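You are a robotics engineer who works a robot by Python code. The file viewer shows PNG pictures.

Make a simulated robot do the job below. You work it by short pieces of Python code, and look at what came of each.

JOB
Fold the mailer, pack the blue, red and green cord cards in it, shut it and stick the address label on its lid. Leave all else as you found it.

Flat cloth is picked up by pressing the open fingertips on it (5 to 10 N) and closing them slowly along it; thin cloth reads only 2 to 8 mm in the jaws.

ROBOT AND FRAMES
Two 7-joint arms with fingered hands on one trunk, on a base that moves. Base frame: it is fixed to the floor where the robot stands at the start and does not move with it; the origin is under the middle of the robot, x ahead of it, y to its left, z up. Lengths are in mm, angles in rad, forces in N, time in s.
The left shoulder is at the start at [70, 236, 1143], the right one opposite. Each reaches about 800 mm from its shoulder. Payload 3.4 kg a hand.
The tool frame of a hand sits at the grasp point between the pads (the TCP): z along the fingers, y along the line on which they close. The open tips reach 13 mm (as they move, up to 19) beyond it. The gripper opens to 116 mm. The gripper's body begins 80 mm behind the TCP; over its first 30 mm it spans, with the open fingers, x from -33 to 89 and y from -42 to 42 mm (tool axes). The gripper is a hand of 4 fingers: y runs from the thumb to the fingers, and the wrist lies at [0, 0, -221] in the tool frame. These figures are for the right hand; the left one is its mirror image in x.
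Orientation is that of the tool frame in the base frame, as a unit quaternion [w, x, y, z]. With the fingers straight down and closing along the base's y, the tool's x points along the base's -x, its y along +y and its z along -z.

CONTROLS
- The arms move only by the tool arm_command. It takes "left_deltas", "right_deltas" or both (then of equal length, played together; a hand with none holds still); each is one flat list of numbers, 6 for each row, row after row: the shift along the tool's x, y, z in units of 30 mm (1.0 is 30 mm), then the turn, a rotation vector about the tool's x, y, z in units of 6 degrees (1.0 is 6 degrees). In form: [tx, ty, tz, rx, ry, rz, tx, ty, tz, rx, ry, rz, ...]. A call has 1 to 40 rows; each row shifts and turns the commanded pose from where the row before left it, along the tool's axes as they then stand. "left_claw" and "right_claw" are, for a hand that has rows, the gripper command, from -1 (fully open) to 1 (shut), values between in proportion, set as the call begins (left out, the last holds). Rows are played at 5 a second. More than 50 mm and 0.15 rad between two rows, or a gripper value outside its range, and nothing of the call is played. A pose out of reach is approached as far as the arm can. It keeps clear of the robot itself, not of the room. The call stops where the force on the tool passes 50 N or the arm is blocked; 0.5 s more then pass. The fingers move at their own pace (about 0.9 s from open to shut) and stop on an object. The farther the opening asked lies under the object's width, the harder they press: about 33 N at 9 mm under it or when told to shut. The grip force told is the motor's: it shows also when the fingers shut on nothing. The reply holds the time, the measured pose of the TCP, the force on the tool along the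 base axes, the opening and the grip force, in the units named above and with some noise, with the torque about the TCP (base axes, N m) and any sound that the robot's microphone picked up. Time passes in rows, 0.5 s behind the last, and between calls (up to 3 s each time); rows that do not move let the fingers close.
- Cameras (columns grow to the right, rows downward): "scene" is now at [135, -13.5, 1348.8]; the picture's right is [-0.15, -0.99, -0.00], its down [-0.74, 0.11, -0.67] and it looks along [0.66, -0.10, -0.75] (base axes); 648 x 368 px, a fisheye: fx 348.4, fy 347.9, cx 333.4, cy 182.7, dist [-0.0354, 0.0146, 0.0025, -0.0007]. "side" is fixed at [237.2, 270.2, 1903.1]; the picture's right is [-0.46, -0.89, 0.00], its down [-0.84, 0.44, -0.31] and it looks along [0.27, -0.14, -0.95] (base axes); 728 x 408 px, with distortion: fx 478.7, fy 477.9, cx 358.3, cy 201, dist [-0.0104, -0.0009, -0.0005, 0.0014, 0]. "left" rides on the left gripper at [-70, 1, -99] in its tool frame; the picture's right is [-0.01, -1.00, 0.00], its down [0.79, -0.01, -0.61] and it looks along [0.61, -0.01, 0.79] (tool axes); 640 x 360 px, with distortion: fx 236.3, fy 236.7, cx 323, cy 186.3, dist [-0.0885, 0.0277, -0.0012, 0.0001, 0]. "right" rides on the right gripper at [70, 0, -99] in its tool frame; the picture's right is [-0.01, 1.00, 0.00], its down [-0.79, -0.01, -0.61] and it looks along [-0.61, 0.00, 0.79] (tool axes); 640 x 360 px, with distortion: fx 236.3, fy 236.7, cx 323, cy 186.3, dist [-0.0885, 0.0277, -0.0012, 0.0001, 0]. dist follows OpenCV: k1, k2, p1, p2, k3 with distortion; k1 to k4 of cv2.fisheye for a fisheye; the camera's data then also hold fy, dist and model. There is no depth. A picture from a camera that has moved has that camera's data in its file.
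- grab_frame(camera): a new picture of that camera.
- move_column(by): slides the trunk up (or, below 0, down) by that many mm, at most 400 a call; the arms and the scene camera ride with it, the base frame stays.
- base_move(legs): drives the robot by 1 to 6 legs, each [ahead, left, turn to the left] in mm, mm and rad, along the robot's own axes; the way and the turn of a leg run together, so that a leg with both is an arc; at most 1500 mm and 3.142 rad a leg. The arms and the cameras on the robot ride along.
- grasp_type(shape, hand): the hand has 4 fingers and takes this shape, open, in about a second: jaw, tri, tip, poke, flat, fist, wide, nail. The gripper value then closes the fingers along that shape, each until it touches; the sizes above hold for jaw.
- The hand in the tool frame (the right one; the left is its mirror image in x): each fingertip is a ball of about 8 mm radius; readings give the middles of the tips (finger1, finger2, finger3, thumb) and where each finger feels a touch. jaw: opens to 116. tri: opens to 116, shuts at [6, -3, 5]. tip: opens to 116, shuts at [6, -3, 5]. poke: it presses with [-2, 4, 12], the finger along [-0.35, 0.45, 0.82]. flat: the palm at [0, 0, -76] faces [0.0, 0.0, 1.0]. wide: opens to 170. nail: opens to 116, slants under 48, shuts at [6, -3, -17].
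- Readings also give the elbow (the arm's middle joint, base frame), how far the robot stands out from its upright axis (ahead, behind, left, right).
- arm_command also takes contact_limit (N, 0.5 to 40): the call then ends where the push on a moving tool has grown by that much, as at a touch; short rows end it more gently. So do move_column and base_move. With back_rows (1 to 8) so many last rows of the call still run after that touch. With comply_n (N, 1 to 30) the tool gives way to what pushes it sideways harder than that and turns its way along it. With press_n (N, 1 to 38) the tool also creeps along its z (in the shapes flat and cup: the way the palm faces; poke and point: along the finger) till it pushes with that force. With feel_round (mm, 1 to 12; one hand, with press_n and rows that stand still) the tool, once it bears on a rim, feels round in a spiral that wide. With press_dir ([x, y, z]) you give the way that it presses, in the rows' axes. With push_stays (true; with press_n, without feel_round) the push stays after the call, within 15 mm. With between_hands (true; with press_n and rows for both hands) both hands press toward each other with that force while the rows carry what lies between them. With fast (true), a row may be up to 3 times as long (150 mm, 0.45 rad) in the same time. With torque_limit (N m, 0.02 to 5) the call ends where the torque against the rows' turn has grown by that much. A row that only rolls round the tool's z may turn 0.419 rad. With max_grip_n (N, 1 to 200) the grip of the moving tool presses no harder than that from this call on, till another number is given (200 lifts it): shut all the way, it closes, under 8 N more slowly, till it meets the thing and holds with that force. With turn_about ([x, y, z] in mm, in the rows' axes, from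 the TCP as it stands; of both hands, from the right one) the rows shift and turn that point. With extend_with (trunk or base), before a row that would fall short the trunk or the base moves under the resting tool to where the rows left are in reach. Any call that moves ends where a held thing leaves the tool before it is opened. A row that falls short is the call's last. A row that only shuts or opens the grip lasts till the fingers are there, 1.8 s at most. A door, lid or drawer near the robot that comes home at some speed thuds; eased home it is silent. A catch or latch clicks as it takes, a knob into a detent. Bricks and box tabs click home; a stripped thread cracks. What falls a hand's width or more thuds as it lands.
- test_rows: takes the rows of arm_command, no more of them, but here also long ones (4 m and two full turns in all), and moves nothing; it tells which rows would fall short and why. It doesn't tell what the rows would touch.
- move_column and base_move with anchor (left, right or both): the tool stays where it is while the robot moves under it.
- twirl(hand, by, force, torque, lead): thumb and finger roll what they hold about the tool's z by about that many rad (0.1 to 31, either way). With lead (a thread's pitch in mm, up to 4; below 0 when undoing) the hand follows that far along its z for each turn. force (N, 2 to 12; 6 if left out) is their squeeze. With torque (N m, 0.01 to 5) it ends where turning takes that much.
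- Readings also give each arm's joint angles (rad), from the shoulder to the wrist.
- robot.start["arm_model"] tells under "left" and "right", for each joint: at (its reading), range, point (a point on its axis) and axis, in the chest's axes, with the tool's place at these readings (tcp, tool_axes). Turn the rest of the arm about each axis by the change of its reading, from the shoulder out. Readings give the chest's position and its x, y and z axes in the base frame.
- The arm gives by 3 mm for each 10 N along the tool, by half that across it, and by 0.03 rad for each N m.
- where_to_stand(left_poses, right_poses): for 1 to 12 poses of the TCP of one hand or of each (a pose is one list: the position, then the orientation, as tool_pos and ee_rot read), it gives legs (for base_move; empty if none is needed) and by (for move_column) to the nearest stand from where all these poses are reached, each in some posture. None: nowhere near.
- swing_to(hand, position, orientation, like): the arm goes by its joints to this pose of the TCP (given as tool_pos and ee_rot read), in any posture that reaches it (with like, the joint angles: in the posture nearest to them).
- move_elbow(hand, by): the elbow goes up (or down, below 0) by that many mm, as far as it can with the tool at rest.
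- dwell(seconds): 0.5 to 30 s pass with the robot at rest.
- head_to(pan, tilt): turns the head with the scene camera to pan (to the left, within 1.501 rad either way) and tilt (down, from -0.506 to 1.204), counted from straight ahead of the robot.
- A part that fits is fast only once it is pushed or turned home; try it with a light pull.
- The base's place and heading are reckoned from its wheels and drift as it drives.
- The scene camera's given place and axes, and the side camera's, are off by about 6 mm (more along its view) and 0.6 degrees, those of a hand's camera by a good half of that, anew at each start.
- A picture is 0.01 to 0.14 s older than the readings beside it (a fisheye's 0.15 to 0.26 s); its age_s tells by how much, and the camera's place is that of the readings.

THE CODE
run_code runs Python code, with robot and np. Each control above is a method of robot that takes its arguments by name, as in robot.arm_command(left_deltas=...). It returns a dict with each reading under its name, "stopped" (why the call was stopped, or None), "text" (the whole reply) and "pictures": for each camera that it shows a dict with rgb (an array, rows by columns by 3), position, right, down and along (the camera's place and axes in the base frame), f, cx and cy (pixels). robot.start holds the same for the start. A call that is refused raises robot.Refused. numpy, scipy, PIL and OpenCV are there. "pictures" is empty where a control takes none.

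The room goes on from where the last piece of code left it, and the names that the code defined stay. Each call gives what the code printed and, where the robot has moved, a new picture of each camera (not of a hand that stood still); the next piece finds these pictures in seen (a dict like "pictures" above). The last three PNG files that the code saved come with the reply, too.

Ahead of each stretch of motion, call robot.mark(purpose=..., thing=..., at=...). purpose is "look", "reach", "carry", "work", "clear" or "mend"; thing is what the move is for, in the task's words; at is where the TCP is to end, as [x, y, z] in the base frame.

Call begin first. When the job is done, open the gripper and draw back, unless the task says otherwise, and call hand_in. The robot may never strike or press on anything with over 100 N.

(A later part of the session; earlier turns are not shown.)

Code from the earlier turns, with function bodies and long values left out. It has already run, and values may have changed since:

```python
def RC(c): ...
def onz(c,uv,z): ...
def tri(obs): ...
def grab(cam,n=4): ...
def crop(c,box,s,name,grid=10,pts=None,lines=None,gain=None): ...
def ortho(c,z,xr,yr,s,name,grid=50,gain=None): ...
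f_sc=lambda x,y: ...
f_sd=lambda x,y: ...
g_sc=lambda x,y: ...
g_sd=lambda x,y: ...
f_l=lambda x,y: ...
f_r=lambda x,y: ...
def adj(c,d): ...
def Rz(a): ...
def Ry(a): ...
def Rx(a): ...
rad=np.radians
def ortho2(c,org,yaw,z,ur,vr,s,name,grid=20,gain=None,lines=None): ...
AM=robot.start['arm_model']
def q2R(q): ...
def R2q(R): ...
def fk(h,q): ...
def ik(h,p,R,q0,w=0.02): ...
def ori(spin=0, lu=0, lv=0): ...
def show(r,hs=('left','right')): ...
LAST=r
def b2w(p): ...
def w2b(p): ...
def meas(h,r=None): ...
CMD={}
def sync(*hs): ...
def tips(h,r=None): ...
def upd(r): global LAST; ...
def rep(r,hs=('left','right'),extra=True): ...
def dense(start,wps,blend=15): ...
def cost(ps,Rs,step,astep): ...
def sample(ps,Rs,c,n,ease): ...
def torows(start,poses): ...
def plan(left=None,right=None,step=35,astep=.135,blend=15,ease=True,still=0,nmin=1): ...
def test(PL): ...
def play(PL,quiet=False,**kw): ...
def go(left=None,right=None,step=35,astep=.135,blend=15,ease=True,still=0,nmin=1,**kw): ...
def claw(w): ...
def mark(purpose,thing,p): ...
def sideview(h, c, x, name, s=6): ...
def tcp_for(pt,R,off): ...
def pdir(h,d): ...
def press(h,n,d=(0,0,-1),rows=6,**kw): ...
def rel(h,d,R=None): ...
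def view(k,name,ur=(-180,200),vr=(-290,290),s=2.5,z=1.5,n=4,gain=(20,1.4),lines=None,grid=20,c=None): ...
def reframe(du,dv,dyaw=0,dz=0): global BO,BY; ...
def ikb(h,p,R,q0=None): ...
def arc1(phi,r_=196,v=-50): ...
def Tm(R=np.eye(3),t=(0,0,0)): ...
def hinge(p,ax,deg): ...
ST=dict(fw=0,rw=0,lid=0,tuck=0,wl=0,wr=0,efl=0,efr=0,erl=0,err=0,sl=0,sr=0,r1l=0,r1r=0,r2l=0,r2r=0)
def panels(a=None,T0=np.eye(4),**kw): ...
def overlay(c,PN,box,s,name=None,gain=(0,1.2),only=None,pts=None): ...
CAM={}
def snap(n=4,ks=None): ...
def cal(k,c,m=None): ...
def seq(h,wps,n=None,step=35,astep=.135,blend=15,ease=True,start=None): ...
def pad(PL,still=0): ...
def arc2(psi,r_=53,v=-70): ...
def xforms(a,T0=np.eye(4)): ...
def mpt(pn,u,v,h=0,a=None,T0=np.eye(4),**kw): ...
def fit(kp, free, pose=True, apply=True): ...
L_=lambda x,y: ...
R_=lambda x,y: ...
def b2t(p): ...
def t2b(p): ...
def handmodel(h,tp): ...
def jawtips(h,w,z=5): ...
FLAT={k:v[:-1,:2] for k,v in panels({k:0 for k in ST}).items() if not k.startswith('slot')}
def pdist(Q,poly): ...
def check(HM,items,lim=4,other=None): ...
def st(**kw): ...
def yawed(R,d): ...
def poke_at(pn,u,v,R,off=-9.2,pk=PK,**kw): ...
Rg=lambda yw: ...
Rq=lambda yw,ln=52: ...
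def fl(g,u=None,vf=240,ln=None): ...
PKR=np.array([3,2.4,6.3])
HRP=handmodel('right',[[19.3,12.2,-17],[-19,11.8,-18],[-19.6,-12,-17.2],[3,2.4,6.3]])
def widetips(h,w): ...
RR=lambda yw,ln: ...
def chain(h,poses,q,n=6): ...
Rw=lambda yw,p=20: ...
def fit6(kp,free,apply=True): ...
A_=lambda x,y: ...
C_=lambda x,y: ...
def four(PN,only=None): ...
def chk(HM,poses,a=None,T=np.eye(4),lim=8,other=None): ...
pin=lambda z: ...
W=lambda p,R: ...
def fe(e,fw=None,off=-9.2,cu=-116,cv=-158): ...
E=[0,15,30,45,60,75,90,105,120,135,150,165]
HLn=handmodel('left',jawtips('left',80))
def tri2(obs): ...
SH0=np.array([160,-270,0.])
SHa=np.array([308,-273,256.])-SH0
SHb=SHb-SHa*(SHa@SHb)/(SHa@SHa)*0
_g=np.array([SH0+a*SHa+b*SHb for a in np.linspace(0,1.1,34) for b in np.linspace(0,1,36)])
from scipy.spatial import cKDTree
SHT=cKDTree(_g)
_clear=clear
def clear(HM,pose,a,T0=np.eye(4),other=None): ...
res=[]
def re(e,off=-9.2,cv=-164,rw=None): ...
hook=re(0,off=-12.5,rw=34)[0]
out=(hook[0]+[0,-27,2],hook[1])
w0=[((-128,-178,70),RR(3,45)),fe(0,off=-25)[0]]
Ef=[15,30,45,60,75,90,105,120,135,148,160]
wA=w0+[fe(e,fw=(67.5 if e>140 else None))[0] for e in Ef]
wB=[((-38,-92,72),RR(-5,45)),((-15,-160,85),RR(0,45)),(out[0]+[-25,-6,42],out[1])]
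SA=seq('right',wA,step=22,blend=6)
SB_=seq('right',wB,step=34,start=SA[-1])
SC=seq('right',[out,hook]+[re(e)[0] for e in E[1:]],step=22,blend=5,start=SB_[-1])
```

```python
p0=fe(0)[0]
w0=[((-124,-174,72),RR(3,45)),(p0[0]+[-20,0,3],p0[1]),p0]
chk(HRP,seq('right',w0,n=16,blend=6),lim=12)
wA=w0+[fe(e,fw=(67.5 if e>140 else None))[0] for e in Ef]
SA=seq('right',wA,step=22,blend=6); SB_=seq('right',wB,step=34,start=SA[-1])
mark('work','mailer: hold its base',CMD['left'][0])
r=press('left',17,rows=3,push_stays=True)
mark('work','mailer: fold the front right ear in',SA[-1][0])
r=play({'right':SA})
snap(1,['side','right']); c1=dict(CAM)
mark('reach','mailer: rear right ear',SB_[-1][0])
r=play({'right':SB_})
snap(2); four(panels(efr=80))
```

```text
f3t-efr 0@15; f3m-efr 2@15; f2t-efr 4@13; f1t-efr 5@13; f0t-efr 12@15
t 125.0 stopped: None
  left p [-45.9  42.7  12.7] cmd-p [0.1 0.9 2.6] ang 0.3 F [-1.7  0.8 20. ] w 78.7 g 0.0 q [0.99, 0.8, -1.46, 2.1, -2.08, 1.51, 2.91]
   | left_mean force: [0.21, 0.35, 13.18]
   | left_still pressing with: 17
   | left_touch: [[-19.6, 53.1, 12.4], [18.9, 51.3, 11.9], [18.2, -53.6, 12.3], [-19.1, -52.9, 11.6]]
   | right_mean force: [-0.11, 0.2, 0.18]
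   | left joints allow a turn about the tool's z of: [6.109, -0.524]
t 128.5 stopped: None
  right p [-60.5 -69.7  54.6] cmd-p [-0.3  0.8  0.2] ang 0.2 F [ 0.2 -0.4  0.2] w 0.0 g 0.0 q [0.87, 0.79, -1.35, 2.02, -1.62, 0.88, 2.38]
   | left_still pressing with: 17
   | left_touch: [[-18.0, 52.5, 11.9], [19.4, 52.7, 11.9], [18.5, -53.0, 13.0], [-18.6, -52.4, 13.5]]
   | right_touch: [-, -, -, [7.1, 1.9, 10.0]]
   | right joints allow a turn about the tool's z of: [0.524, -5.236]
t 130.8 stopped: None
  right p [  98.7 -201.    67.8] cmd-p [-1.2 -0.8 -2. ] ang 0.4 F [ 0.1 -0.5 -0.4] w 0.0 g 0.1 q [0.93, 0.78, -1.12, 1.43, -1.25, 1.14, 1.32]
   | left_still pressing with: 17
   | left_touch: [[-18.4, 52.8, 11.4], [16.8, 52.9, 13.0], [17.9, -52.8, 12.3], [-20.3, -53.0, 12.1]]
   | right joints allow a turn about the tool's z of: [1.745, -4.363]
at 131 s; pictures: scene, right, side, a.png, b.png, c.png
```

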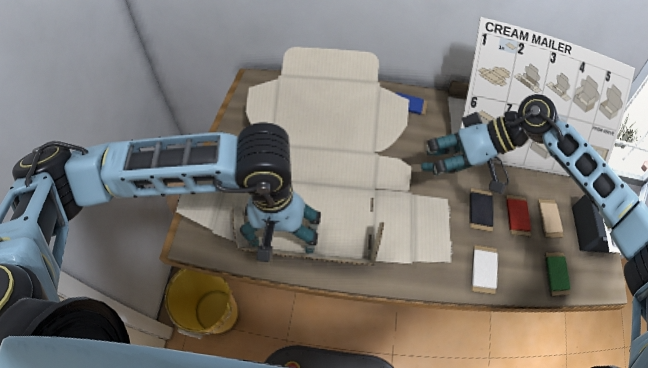

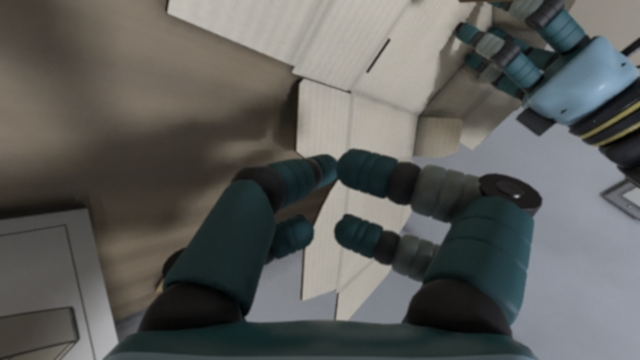

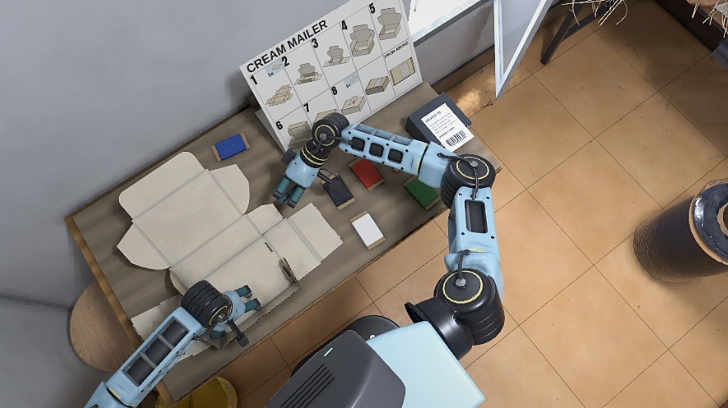

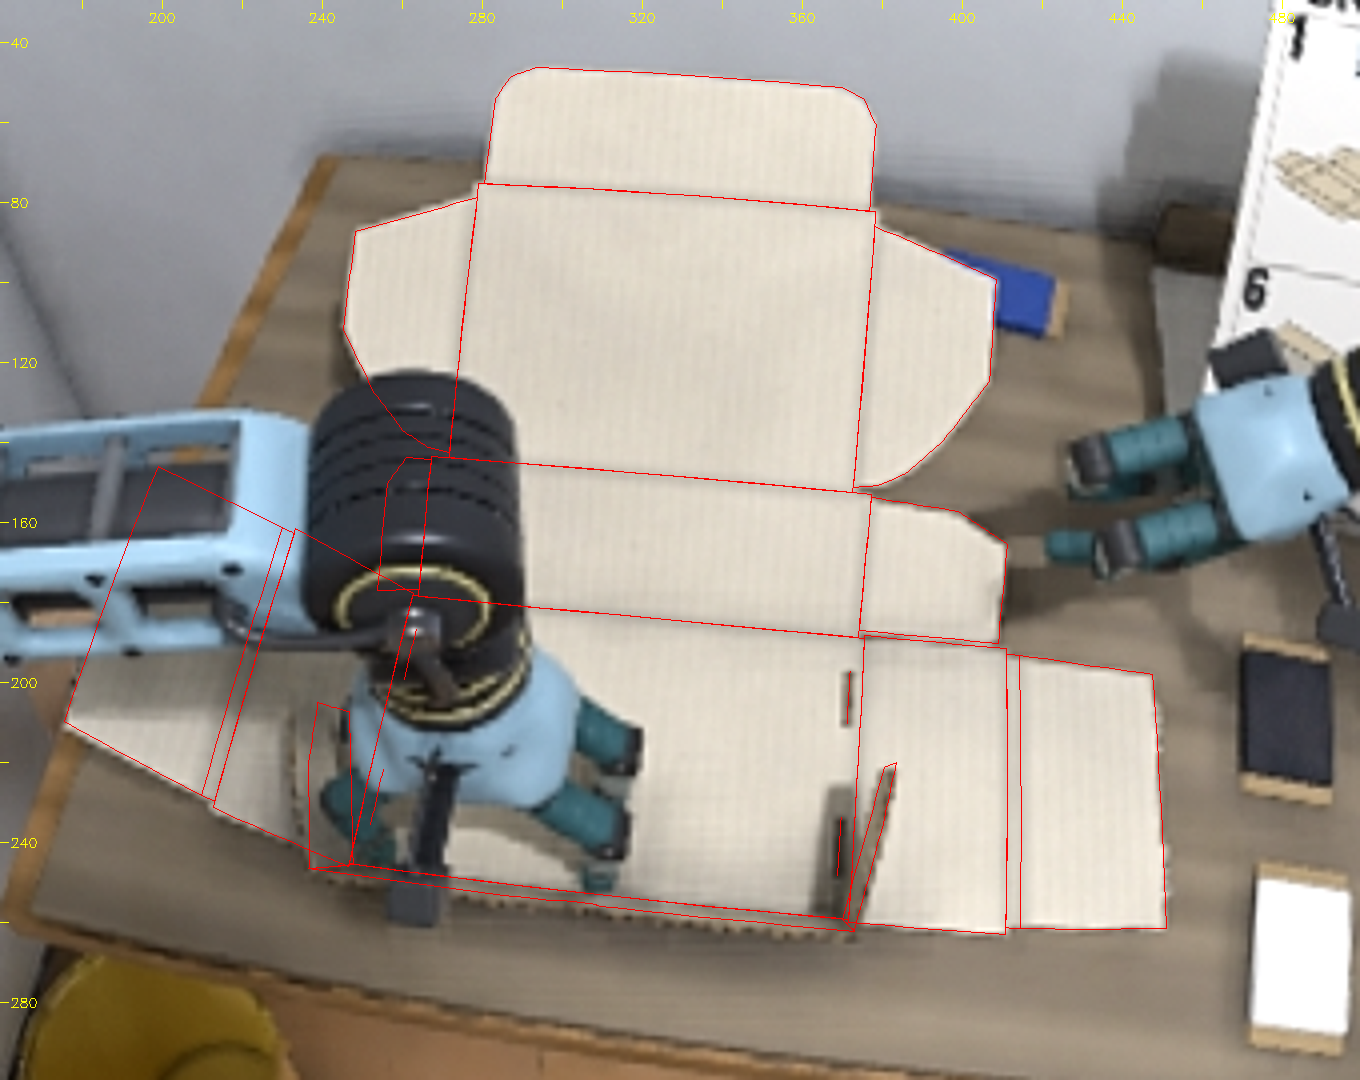

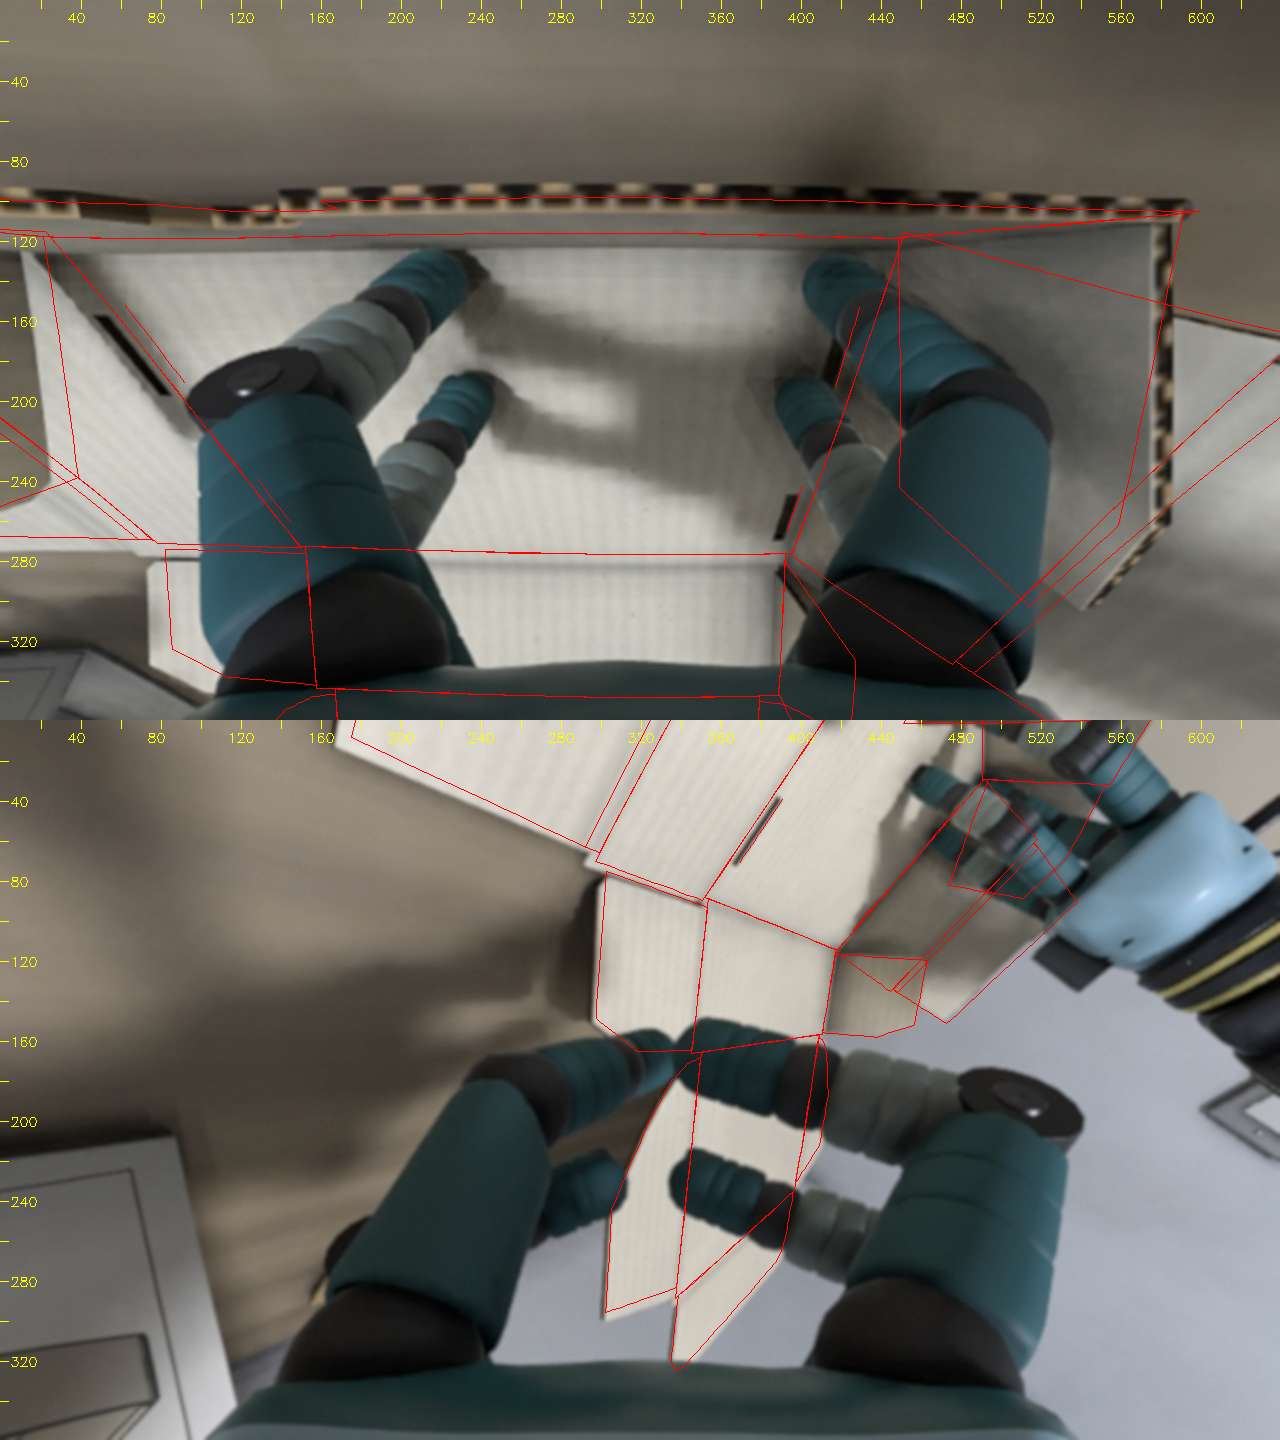

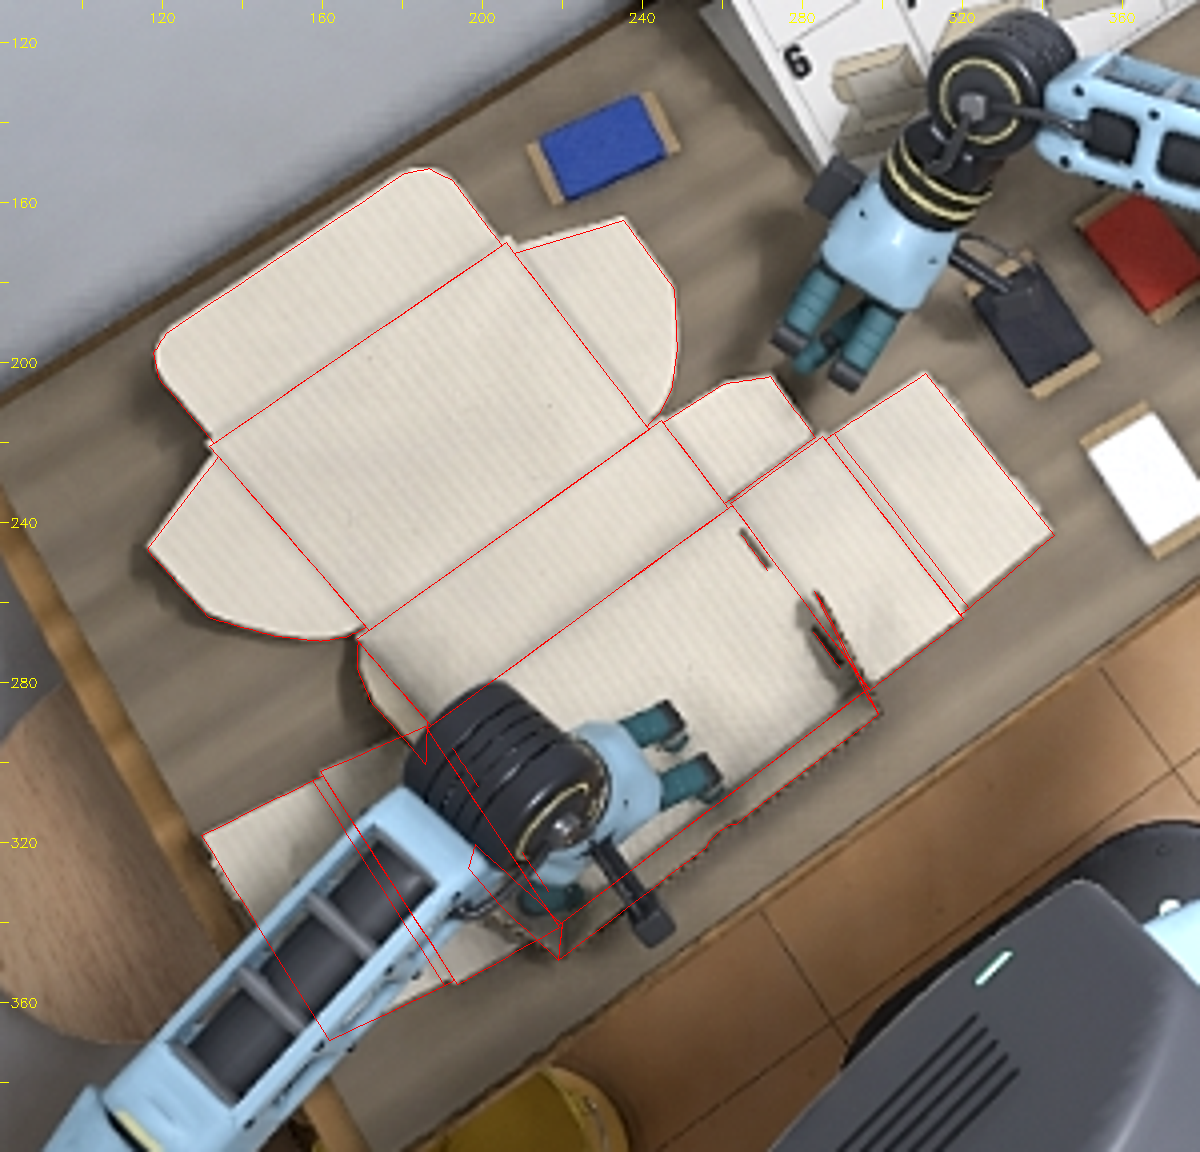

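```python
ST.update(efr=80,efl=77,fw=65.5)
SC=seq('right',[out,hook]+[re(e)[0] for e in E[1:]],step=20,blend=4)
mark('work','mailer: fold the rear right ear in',SC[-1][0])
r=play({'right':SC})
snap(2); four(panels(err=160))
```

```text
t 134.8 stopped: None
  right p [ 84.6 -65.7  39.8] cmd-p [ 0.3  0.3 -1.7] ang 0.6 F [-0.2 -0.3  1. ] w 0.0 g 0.0 q [1.03, 0.53, -1.38, 1.55, -1.68, 0.9, 2.55]
   | left_still pressing with: 17
   | left_touch: [[-19.4, 52.4, 12.6], [18.6, 52.6, 12.1], [17.7, -53.1, 12.1], [-21.1, -52.8, 12.0]]
   | right_touch: [-, -, -, [-5.4, -2.3, 13.4]]
   | right joints allow a turn about the tool's z of: [0.524, -5.411]
at 135 s; pictures: scene, right, side, a.png, b.png, c.png
```

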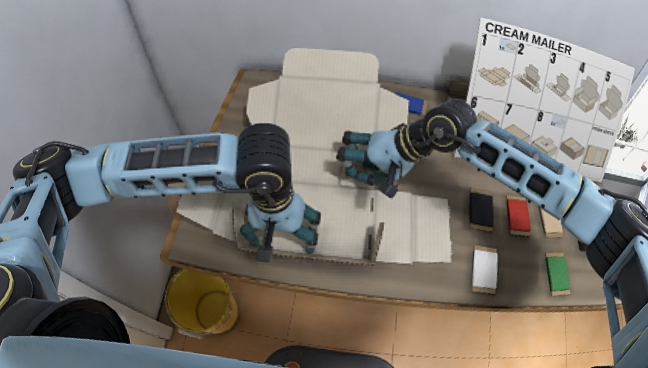

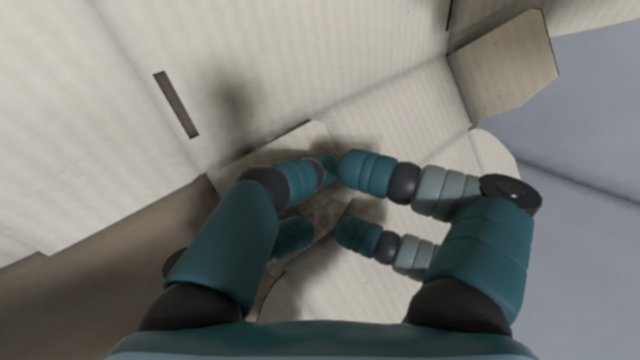

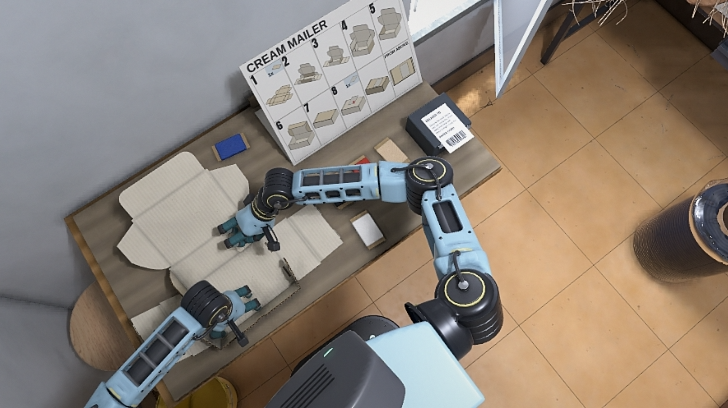

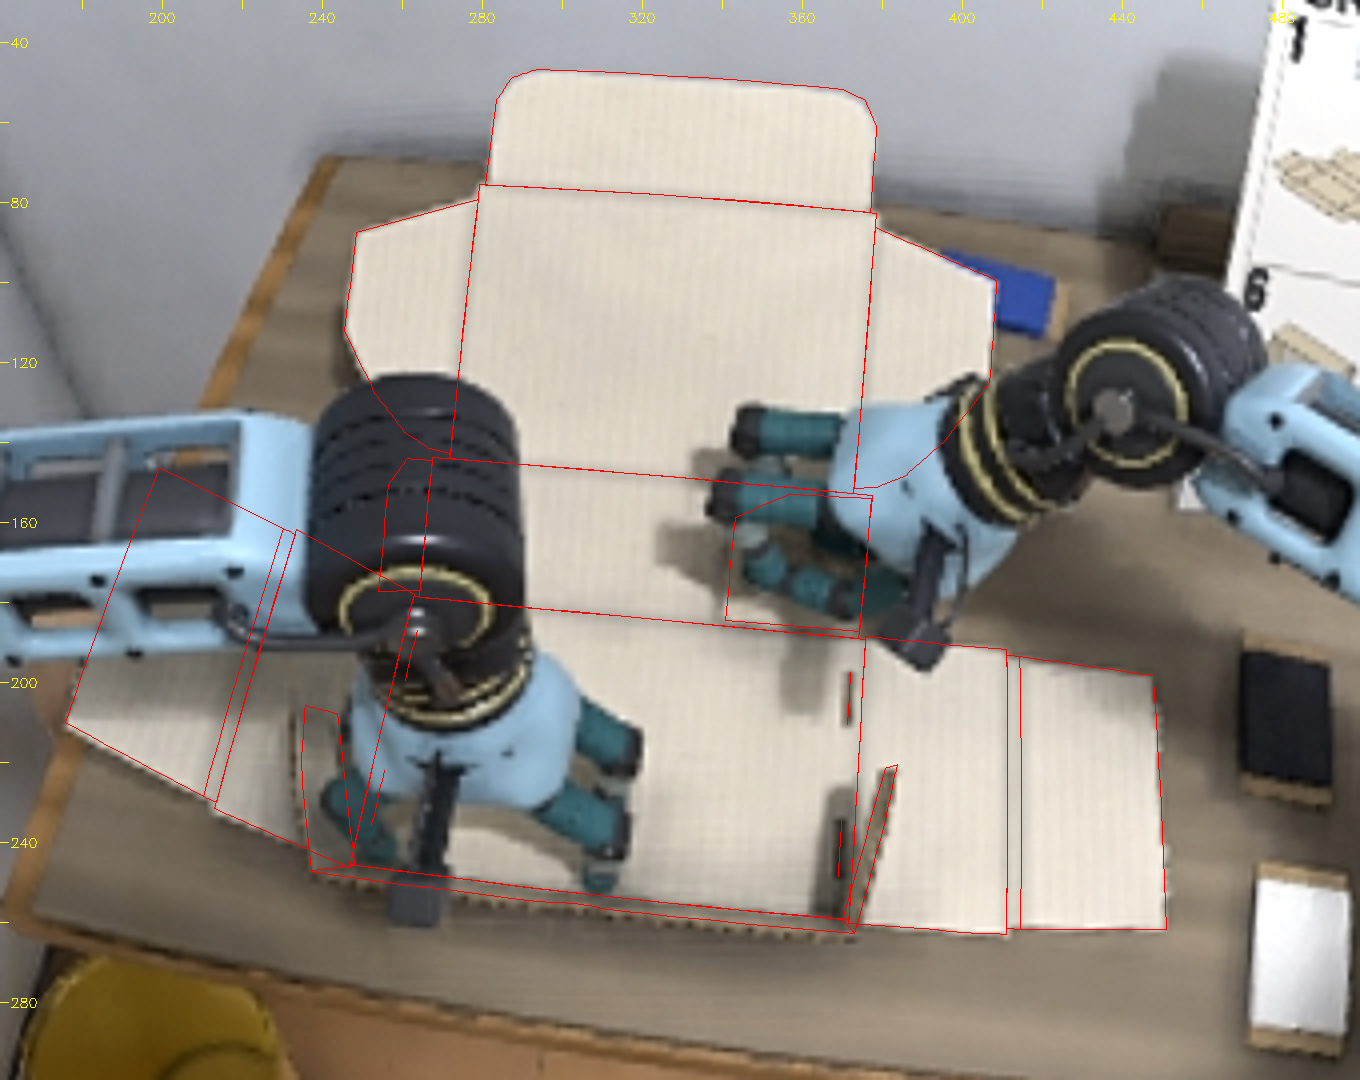

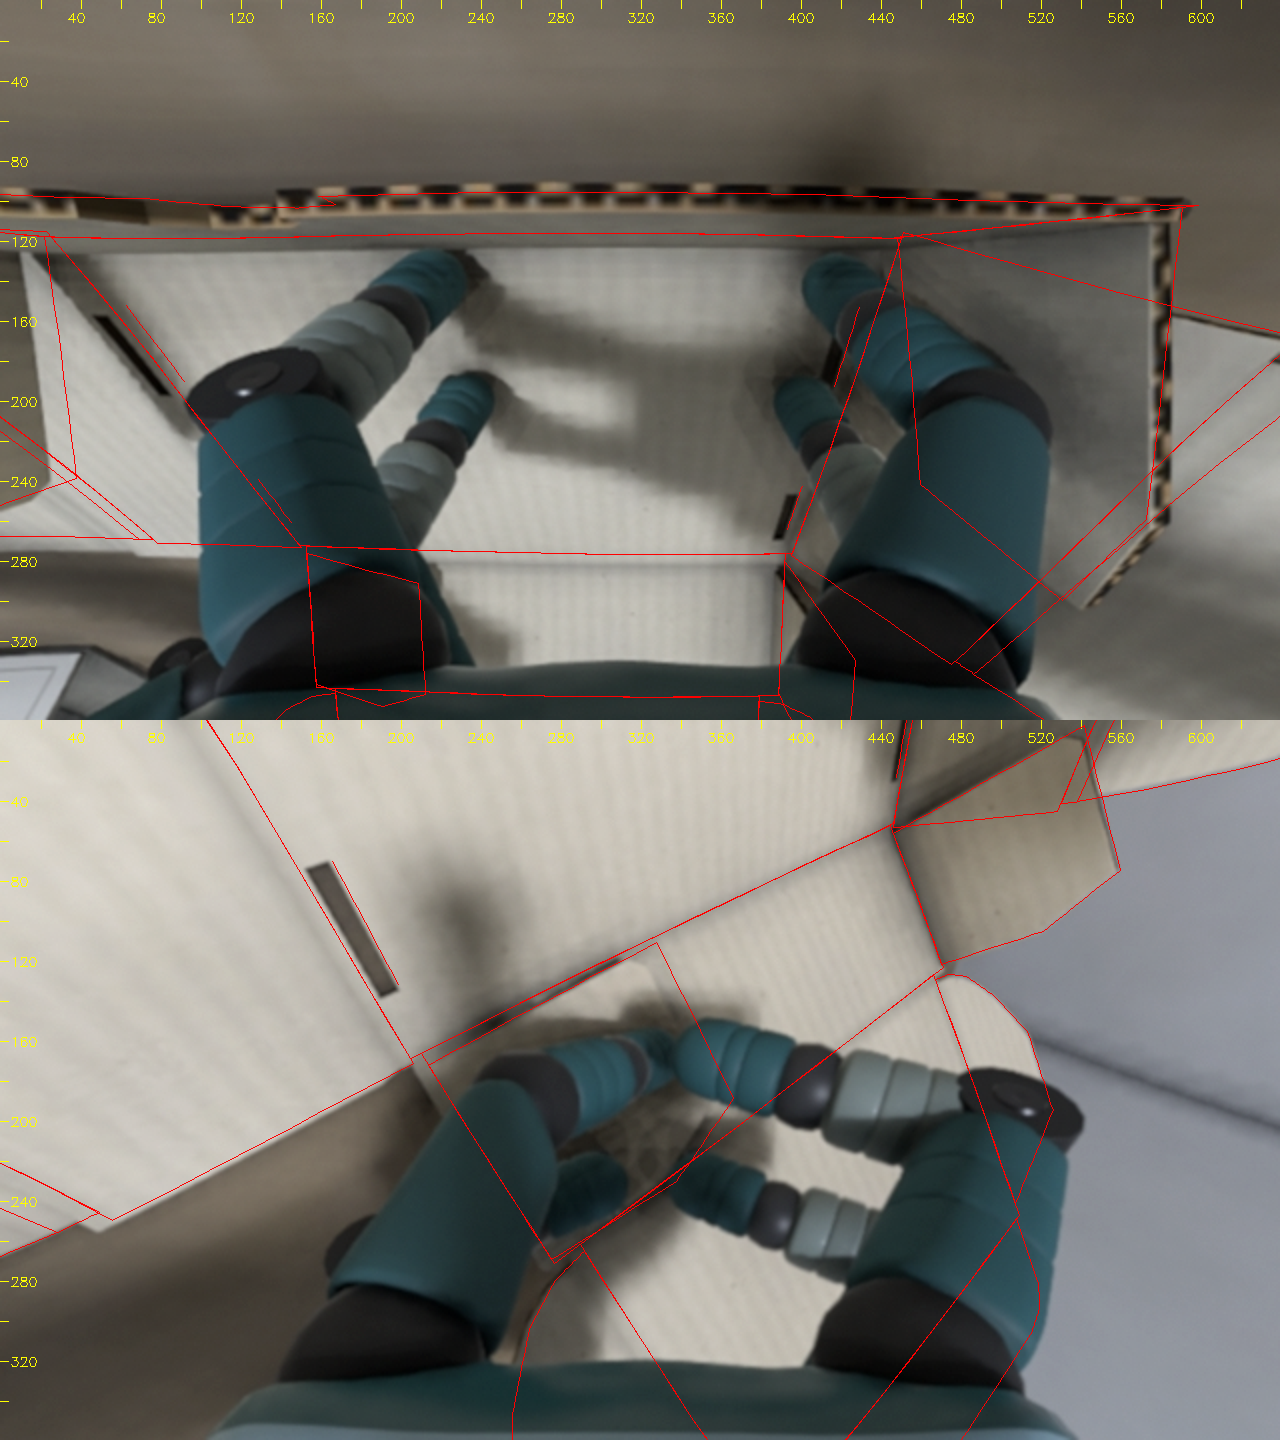

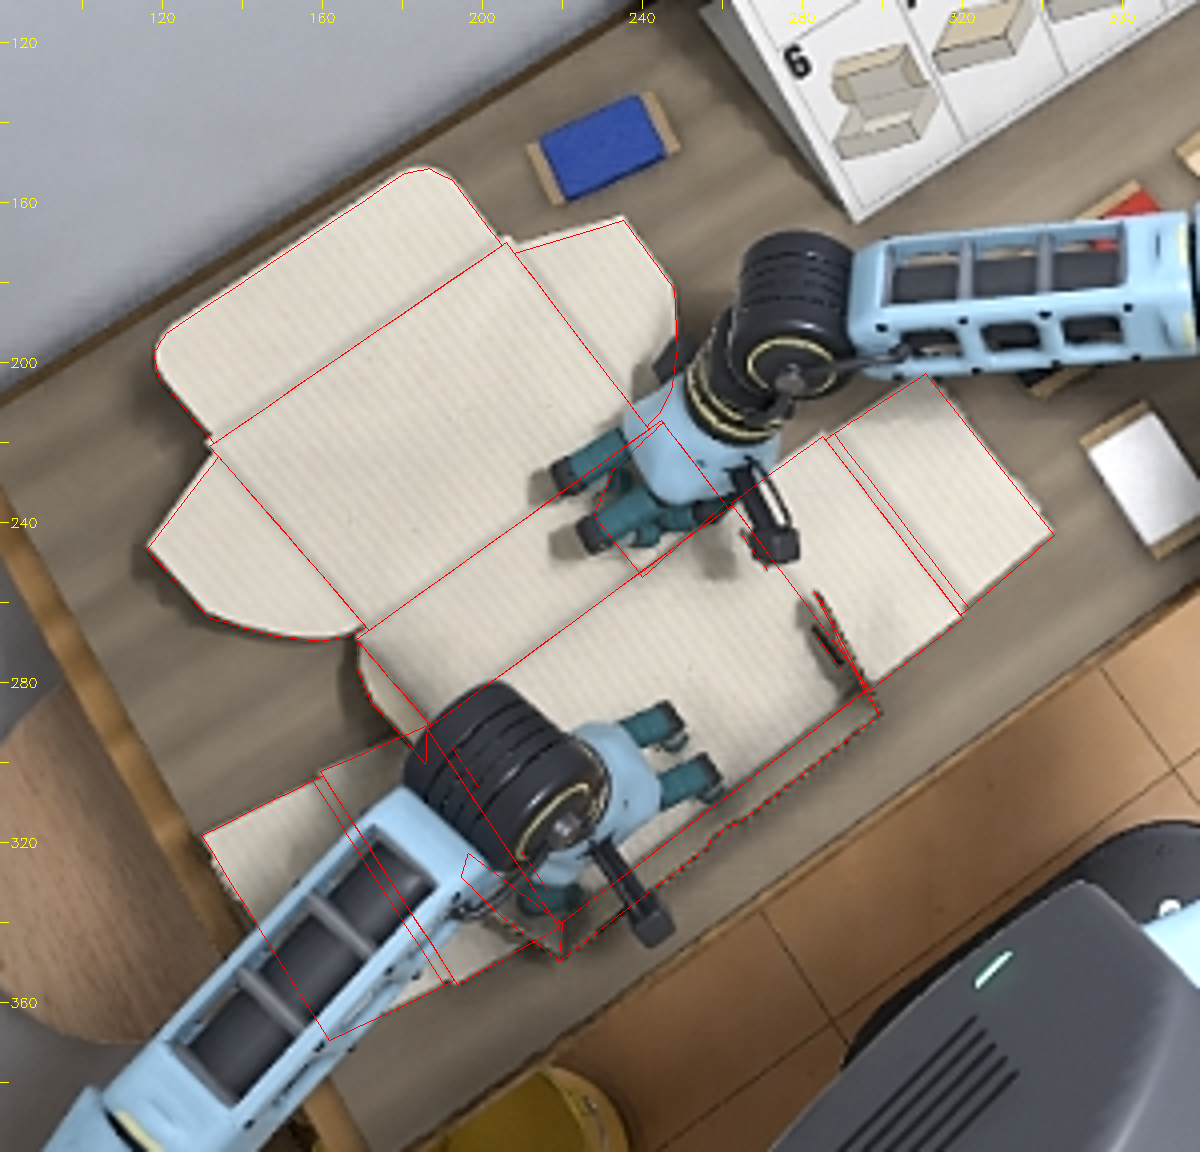

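```python
print(Rw(0)); print(AM['right']['range'])
q0=np.array(LAST['right_joint angles'])
q=chain('right',[('now',CMD['right']),('a',((65,-100,75),RR(10,42))),('b',((100,-190,60),Rw(14))),('c',((90,-115,28),Rw(14))),('d',((-10,-115,28),Rw(14))),('e',((-5,-92,28),Rw(0)))],q0)
S=seq('right',[((65,-100,75),RR(10,42)),((100,-190,60),Rw(14)),((90,-115,28),Rw(14)),((-10,-115,28),Rw(14)),((-5,-92,28),Rw(0))])
r=test({'right':S})
```

```text
[[-0.   1.   0. ]
 [ 0.3  0.   0.9]
 [ 0.9  0.  -0.3]]
[[-1.15192, 2.96706], [-0.40143, 2.56563], [-2.56563, 2.56563], [0.03491, 2.51327], [-2.86234, 2.86234], [-2.00713, 2.00713], [-3.00197, 3.00197]]
now [1.02, 0.53, -1.36, 1.54, -1.69, 0.9, 2.55] err 0.0 0.0 elbow [-136.4 -428.3  253.4] margin 0.45
a [0.96, 0.71, -1.25, 1.74, -1.63, 0.92, 2.52] err 0.0 0.0 elbow [-165.4 -471.3  257.3] margin 0.48
b [1.05, 0.48, -1.39, 0.71, -0.59, 1.49, 2.76] err 0.0 0.0 elbow [-128.2 -417.4  257.3] margin 0.24
c [1.15, 0.35, -1.83, 0.72, -0.21, 1.29, 2.64] err 0.0 0.0 elbow [-110.5 -383.1  264. ] margin 0.36
d [1.27, 0.68, -2.04, 1.42, -0.11, 0.92, 2.54] err 0.0 0.0 elbow [-140.5 -466.9  298.1] margin 0.46
e [1.24, 0.75, -2.03, 1.62, 0.04, 0.58, 2.47] err 0.0 0.0 elbow [-155.1 -483.1  296. ] margin 0.53
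20 rows; every row is in reach
right fingertips at the last pose, as now bent (base frame): [[540.0, 348.0, 818.0], [542.0, 335.0, 782.0], [517.0, 330.0, 782.0], [524.0, 364.0, 792.0]]
at 135 s; pictures: scene, side
```

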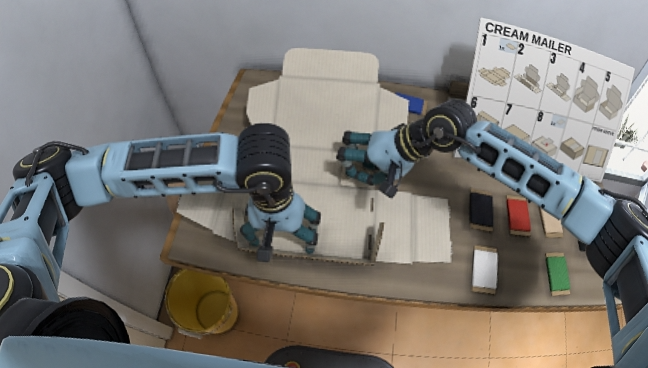

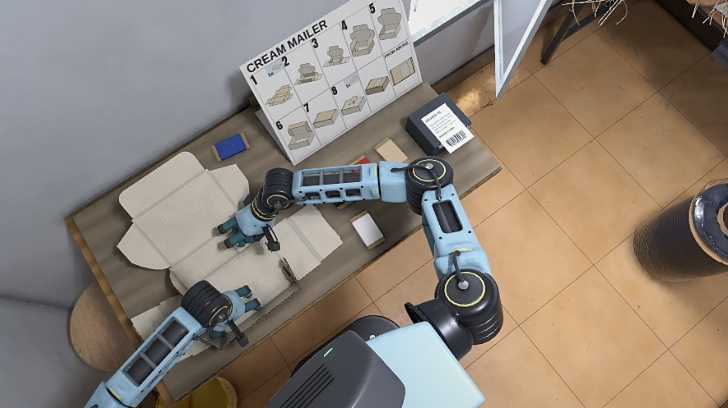

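```python
HW=handmodel('right',widetips('right',170))
def Rq(yaw,p=20,roll=0): return Rw(yaw,p)@Rz(rad(roll))
print(Rq(0,20,10)@np.array([0,93,0]))
def wpose(ut,vt,zt,yaw,p=20,roll=0,w=170):
    R=Rq(yaw,p,roll); return (tcp_for((ut,vt,zt),R,(19,w/2+8,-14)),R)   # rear upper tip
def rwc(HM,pose,lo=20,hi=110):
    idx=[i for i,n in enumerate(HM[2]) if n[:2] in('f0','f1')]; P=(HM[0]@pose[1].T+pose[0])[idx]; r_=HM[1][idx]
    for a in np.arange(hi,lo,-1.):
        X=xforms(st(rw=a),np.eye(4))
        if min((pdist((P-X[k][:3,3])@X[k][:3,:3],FLAT[k])-r_-1.2).min() for k in('rw','lid','wr'))<0: return a+1
    return lo
ST.update(err=82)
for a in [(165,-172,46,10,20,5),(165,-140,44,10,20,5),(160,-105,46,10,20,5),(140,-99,50,12,20,3),(120,-99,50,14,20,0),(100,-99,50,14,20,0),(84,-100,52,14,20,-3),(82,-100,52,7,20,-5),(82,-100,52,0,20,-5)]:
    ps=wpose(*a); rw=max(34,rwc(HW,ps)); print(a,'TCP',ps[0],'rw',rw); chk(HW,[ps],a=st(rw=rw),lim=22)
```

```text
[ 91.6  -5.5 -15.2]
(165, -172, 46, 10, 20, 5) TCP [  70.5 -179.1   31. ] rw 34
  f1t-table 2@0; f1m-table 7@0; pod-table 15@0; f1p-table 15@0; f2t-r2r 15@0; f2t-table 18@0; f2m-r2r 18@0; f0t-wr 20@0; f2m-table 21@0
(165, -140, 44, 10, 20, 5) TCP [  70.5 -147.1   29. ] rw 34
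  f1t-table 0@0; f0t-wr 4@0; f0m-wr 4@0; f1m-table 5@0; pod-table 13@0; f1p-table 13@0; f2t-r1r 13@0; f2t-sr 13@0; f2t-r2r 14@0; f2t-table 16@0; f2m-r2r 16@0; f2m-r1r 17@0; f2m-table 19@0; f2m-sr 19@0
(160, -105, 46, 10, 20, 5) TCP [  65.5 -112.1   31. ] rw 47.0
  f0p-wr 1@0; f0m-wr 2@0; f1t-table 2@0; f3t-efr 3@0; f1m-table 7@0; pod-table 15@0; f1p-table 15@0; f2t-sr 15@0; pod-r2r 17@0; f2t-table 18@0; f0t-wr 18@0; f3m-efr 18@0; f2m-sr 18@0; f2t-efr 19@0; f2m-table 21@0
(140, -99, 50, 12, 20, 3) TCP [  46.5 -110.4   32. ] rw 55.0
  f0m-wr 0@0; f0p-wr 1@0; f1t-table 6@0; f3t-efr 8@0; f1m-table 11@0; f0t-wr 12@0; f0m-rw 13@0; f2t-sr 13@0; f0m-err 14@0; pod-r2r 14@0; f0t-rw 15@0; f0m-lid 15@0; f0t-lid 15@0; pod-table 15@0; f2t-table 15@0; f0t-err 16@0; f2m-sr 17@0; f3m-efr 17@0; f1p-table 18@0; f2m-table 19@0; f2m-r1r 22@0
(120, -99, 50, 14, 20, 0) TCP [  28.2 -115.    27.4] rw 60.0
  f0m-wr 1@0; f0m-rw 2@0; f0m-err 2@0; f0t-rw 2@0; f0t-err 2@0; f0t-wr 3@0; f2t-sr 4@0; f2t-table 6@0; f1t-table 6@0; f0t-lid 6@0; f2m-sr 8@0; f0p-wr 9@0; pod-r2r 9@0; f0m-lid 9@0; f2m-table 10@0; f1m-table 10@0; f2m-r1r 11@0; pod-table 11@0; f2t-r1r 13@0; f2m-r2r 13@0; f2p-r2r 15@0; f2p-r1r 15@0; f2p-sr 16@0; f1p-table 17@0; f2p-table 17@0; f2t-r2r 18@0; f3t-efr 21@0; f0p-err 22@0
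(100, -99, 50, 14, 20, 0) TCP [   8.2 -115.    27.4] rw 75.0
  f0t-rw 0@0; f0t-err 0@0; f0m-rw 0@0; f0m-err 0@0; f2t-sr 5@0; f2t-table 6@0; f1t-table 6@0; f0m-wr 7@0; f2m-sr 8@0; pod-r2r 9@0; f0t-wr 9@0; f0t-lid 9@0; f2m-table 10@0; f1m-table 10@0; f2m-r1r 11@0; f0m-lid 11@0; pod-table 11@0; f2t-r1r 13@0; f2m-r2r 13@0; f0p-wr 13@0; f2p-r2r 15@0; f2p-r1r 15@0; f2p-sr 16@0; f1t-rw 17@0; f1t-err 17@0; f1p-table 17@0; f2p-table 17@0; f2t-r2r 18@0; f1m-rw 18@0; f1m-err 18@0; f1p-sr 18@0; f1m-sr 19@0; f1p-r1r 21@0; f1t-sr 21@0; f0p-err 22@0
(84, -100, 52, 14, 20, -3) TCP [  -6.4 -117.4   24.8] rw 92.0
  f2t-table -1@0; f0t-rw 1@0; f0t-err 1@0; f0m-rw 2@0; f0m-err 2@0; f2m-sr 2@0; f2t-sr 3@0; f2m-table 3@0; f2m-r1r 4@0; f2m-r2r 6@0; pod-r2r 6@0; pod-table 8@0; f1t-table 8@0; f2p-r2r 9@0; f1t-rw 9@0; f1t-err 9@0; f2t-r1r 9@0; f2p-r1r 10@0; f0m-wr 10@0; f2p-table 11@0; f1m-table 12@0; f2p-sr 12@0; f1m-sr 12@0; f1t-sr 12@0; f0t-wr 12@0; f0t-lid 12@0; f0m-lid 13@0; f1m-rw 14@0; f1m-err 14@0; f2t-r2r 14@0; f1t-base 14@0; f0p-wr 14@0; f1p-sr 16@0; f1p-table 18@0; f1m-base 19@0; f1p-r1r 20@0; f1p-r2r 22@0; body-r2r 22@0
(82, -100, 52, 7, 20, -5) TCP [  -8.8 -107.2   21.8] rw 95.0
  f2t-table -7@0; f2m-table -2@0; f2m-sr 0@0; f0t-rw 0@0; f0t-err 0@0; f0m-rw 0@0; f0m-err 0@0; pod-r2r 3@0; f2p-sr 4@0; f2p-r1r 5@0; pod-table 5@0; f2m-r1r 5@0; f2p-table 6@0; f2t-sr 6@0; f1t-rw 8@0; f1t-err 8@0; f2p-r2r 8@0; f1t-table 8@0; f0m-wr 9@0; f2m-r2r 10@0; f1m-sr 10@0; f1t-sr 10@0; f1m-table 11@0; f1m-rw 12@0; f1m-err 12@0; f0t-lid 12@0; f0t-wr 12@0; f1t-base 13@0; f0m-lid 13@0; f0p-wr 14@0; f3t-efr 15@0; f3t-fw 15@0; f1p-sr 15@0; f1m-base 17@0; f1p-table 17@0; body-r2r 18@0; f1p-r1r 19@0; body-table 20@0; f1p-r2r 21@0; f0p-err 21@0
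(82, -100, 52, 0, 20, -5) TCP [ -9.  -96.1  21.8] rw 98.0
  f2t-table -7@0; f2m-table -2@0; f3t-efr -0@0; f3t-fw -0@0; f0m-err 0@0; f0m-rw 0@0; f0t-err 2@0; f0t-rw 2@0; f3m-efr 2@0; f3m-fw 2@0; pod-r2r 3@0; f2m-sr 3@0; f2p-sr 4@0; pod-table 5@0; f2p-table 6@0; f1t-err 7@0; f1t-rw 7@0; f1t-table 8@0; f0m-wr 9@0; f1t-sr 9@0; f1m-sr 9@0; f1m-err 11@0; f1m-rw 11@0; f2t-sr 11@0; f0p-wr 11@0; f1m-table 11@0; f1t-base 12@0; f0m-lid 12@0; f0t-lid 13@0; f2p-r1r 13@0; f0t-wr 13@0; f1p-sr 15@0; f1m-base 16@0; f2p-r2r 16@0; f2t-efr 17@0; f2t-fw 17@0; f1p-table 17@0; body-r2r 18@0; f0p-err 18@0; f2t-base 18@0; f2m-efr 18@0; f2m-fw 18@0; body-r1r 18@0; f2m-base 19@0; f0p-rw 20@0; body-sr 20@0; f3p-efr 20@0; body-table 20@0; f1p-r1r 21@0; f2m-r1r 21@0
at 135 s; pictures: none, as the robot has not moved
```

```python
start=wpose(165,-178,54,10,20,3)
wr=[((66,-92,72),RR(10,42)),((72,-160,80),yawed(ori(-40,0,-55),0)),start]
S=seq('right',wr,step=30)
chk(HRP,S[2:],lim=10); chk(HW,[start],lim=15); print(len(S),start[0])
n=len(S); L0=CMD['left']
sl_=[L0]*4+seq('left',[(L0[0]+[0,0,10],L0[1])],n=2,ease=False)
sl_+=seq('left',[((-30,17,L0[0][2]+10),ori(179))],n=n-7,start=sl_[-1],ease=False)
sl_+=[(sl_[-1][0]+[0,0,-2.5],sl_[-1][1])]
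PL={'left':sl_,'right':S}; r=test(PL)
```

```text
f3m-err -8@0; f3t-err -7@1; f1t-err 2@0; f2t-err 7@0
  f1t-table 10@0; f1m-table 15@0
14 [  71.1 -186.1   36. ]
14 rows; every row is in reach
left fingertips at the last pose, as now bent (base frame): [[468.0, 411.0, 773.0], [506.0, 417.0, 773.0], [490.0, 512.0, 773.0], [454.0, 506.0, 773.0]]
right fingertips at the last pose, as now bent (base frame): [[635.0, 273.0, 826.0], [638.0, 260.0, 790.0], [613.0, 251.0, 792.0], [616.0, 286.0, 800.0]]
at 135 s; pictures: scene, side
```

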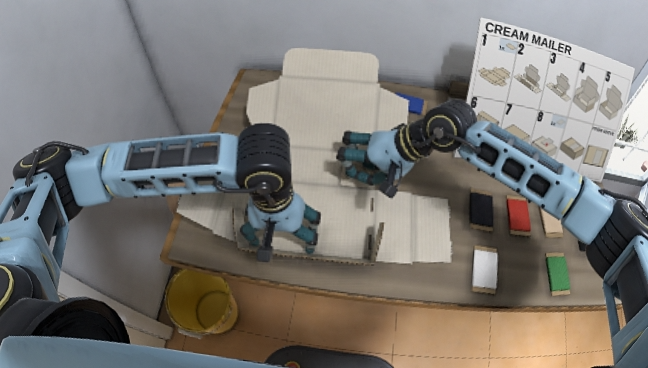

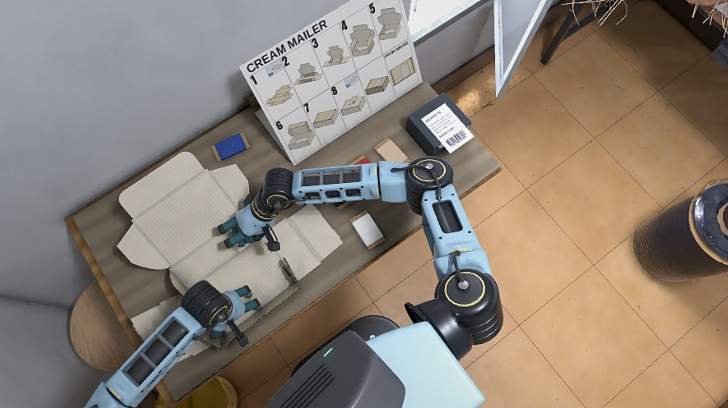

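```python
sl_=[L0]*5+seq('left',[(L0[0]+[0,0,11],L0[1])],n=2,ease=False)
sl_+=seq('left',[((-30,17,L0[0][2]+11),ori(179))],n=n-9,start=sl_[-1],ease=False)
sl_+=seq('left',[(sl_[-1][0]+[0,0,-6],sl_[-1][1])],n=2,start=sl_[-1],ease=False)
mark('reach','mailer: its front and rear walls',start[0])
r=play({'left':sl_,'right':S})
r=upd(robot.grasp_type(shape='wide',hand='right')); rep(r,('right',)); print(np.array(LAST['right_fingertips']))
sync('left')
r=press('left',20,rows=2,push_stays=True)
snap(2); four(panels())
```

```text
t 138.3 stopped: None
  left p [-30.4  18.4  13.1] cmd-p [ 0.4 -1.4  4.6] ang 0.3 F [1.1 1.6 3.8] w 79.4 g 0.1 q [1.01, 0.69, -1.45, 2.01, -2.06, 1.53, 2.9]
  right p [  72.6 -185.2   36.9] cmd-p [-1.5 -0.9 -0.9] ang 0.4 F [ 0.7 -1.3 -0.5] w 0.0 g 0.0 q [0.85, 0.62, -1.18, 1.02, -0.76, 1.33, 2.9]
   | left_touch: [[-18.4, 52.3, 12.7], [20.3, 52.9, 12.8], -, -]
   | left joints allow a turn about the tool's z of: [5.934, -0.524]
   | right joints allow a turn about the tool's z of: [0.175, -5.934]
t 139.2 stopped: None
  right p [  72.3 -185.3   36.9] cmd-p [-1.1 -0.7 -0.9] ang 0.4 F [-0.6  0.5  0. ] w 169.3 g 0.1 q [0.84, 0.62, -1.18, 1.02, -0.76, 1.33, 2.9]
   | left_touch: [[-18.5, 52.9, 13.2], [19.8, 52.4, 12.8], [20.1, -53.0, 11.3], -]
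[[ 19.   90.3 -10.7]
 [-19.5  90.7 -11.4]
 [-19.  -91.4 -11. ]
 [ 17.5 -91.  -10.2]]
t 140.2 stopped: None
  left p [-30.7  18.   12.2] cmd-p [0.9 1.2 2. ] ang 0.4 F [-0.2  0.4 18.5] w 81.7 g 0.0 q [1.0, 0.69, -1.45, 2.01, -2.07, 1.54, 2.9]
   | left_mean force: [-0.35, 0.87, 13.39]
   | left_still pressing with: 20
   | left_touch: [[-19.2, 55.4, 11.8], [17.3, 51.8, 11.4], [18.2, -53.2, 12.5], [-17.6, -55.0, 13.3]]
   | right_mean force: [0.1, 0.45, -0.15]
   | left joints allow a turn about the tool's z of: [5.934, -0.524]
at 140 s; pictures: scene, right, left, side, a.png, b.png, c.png
```

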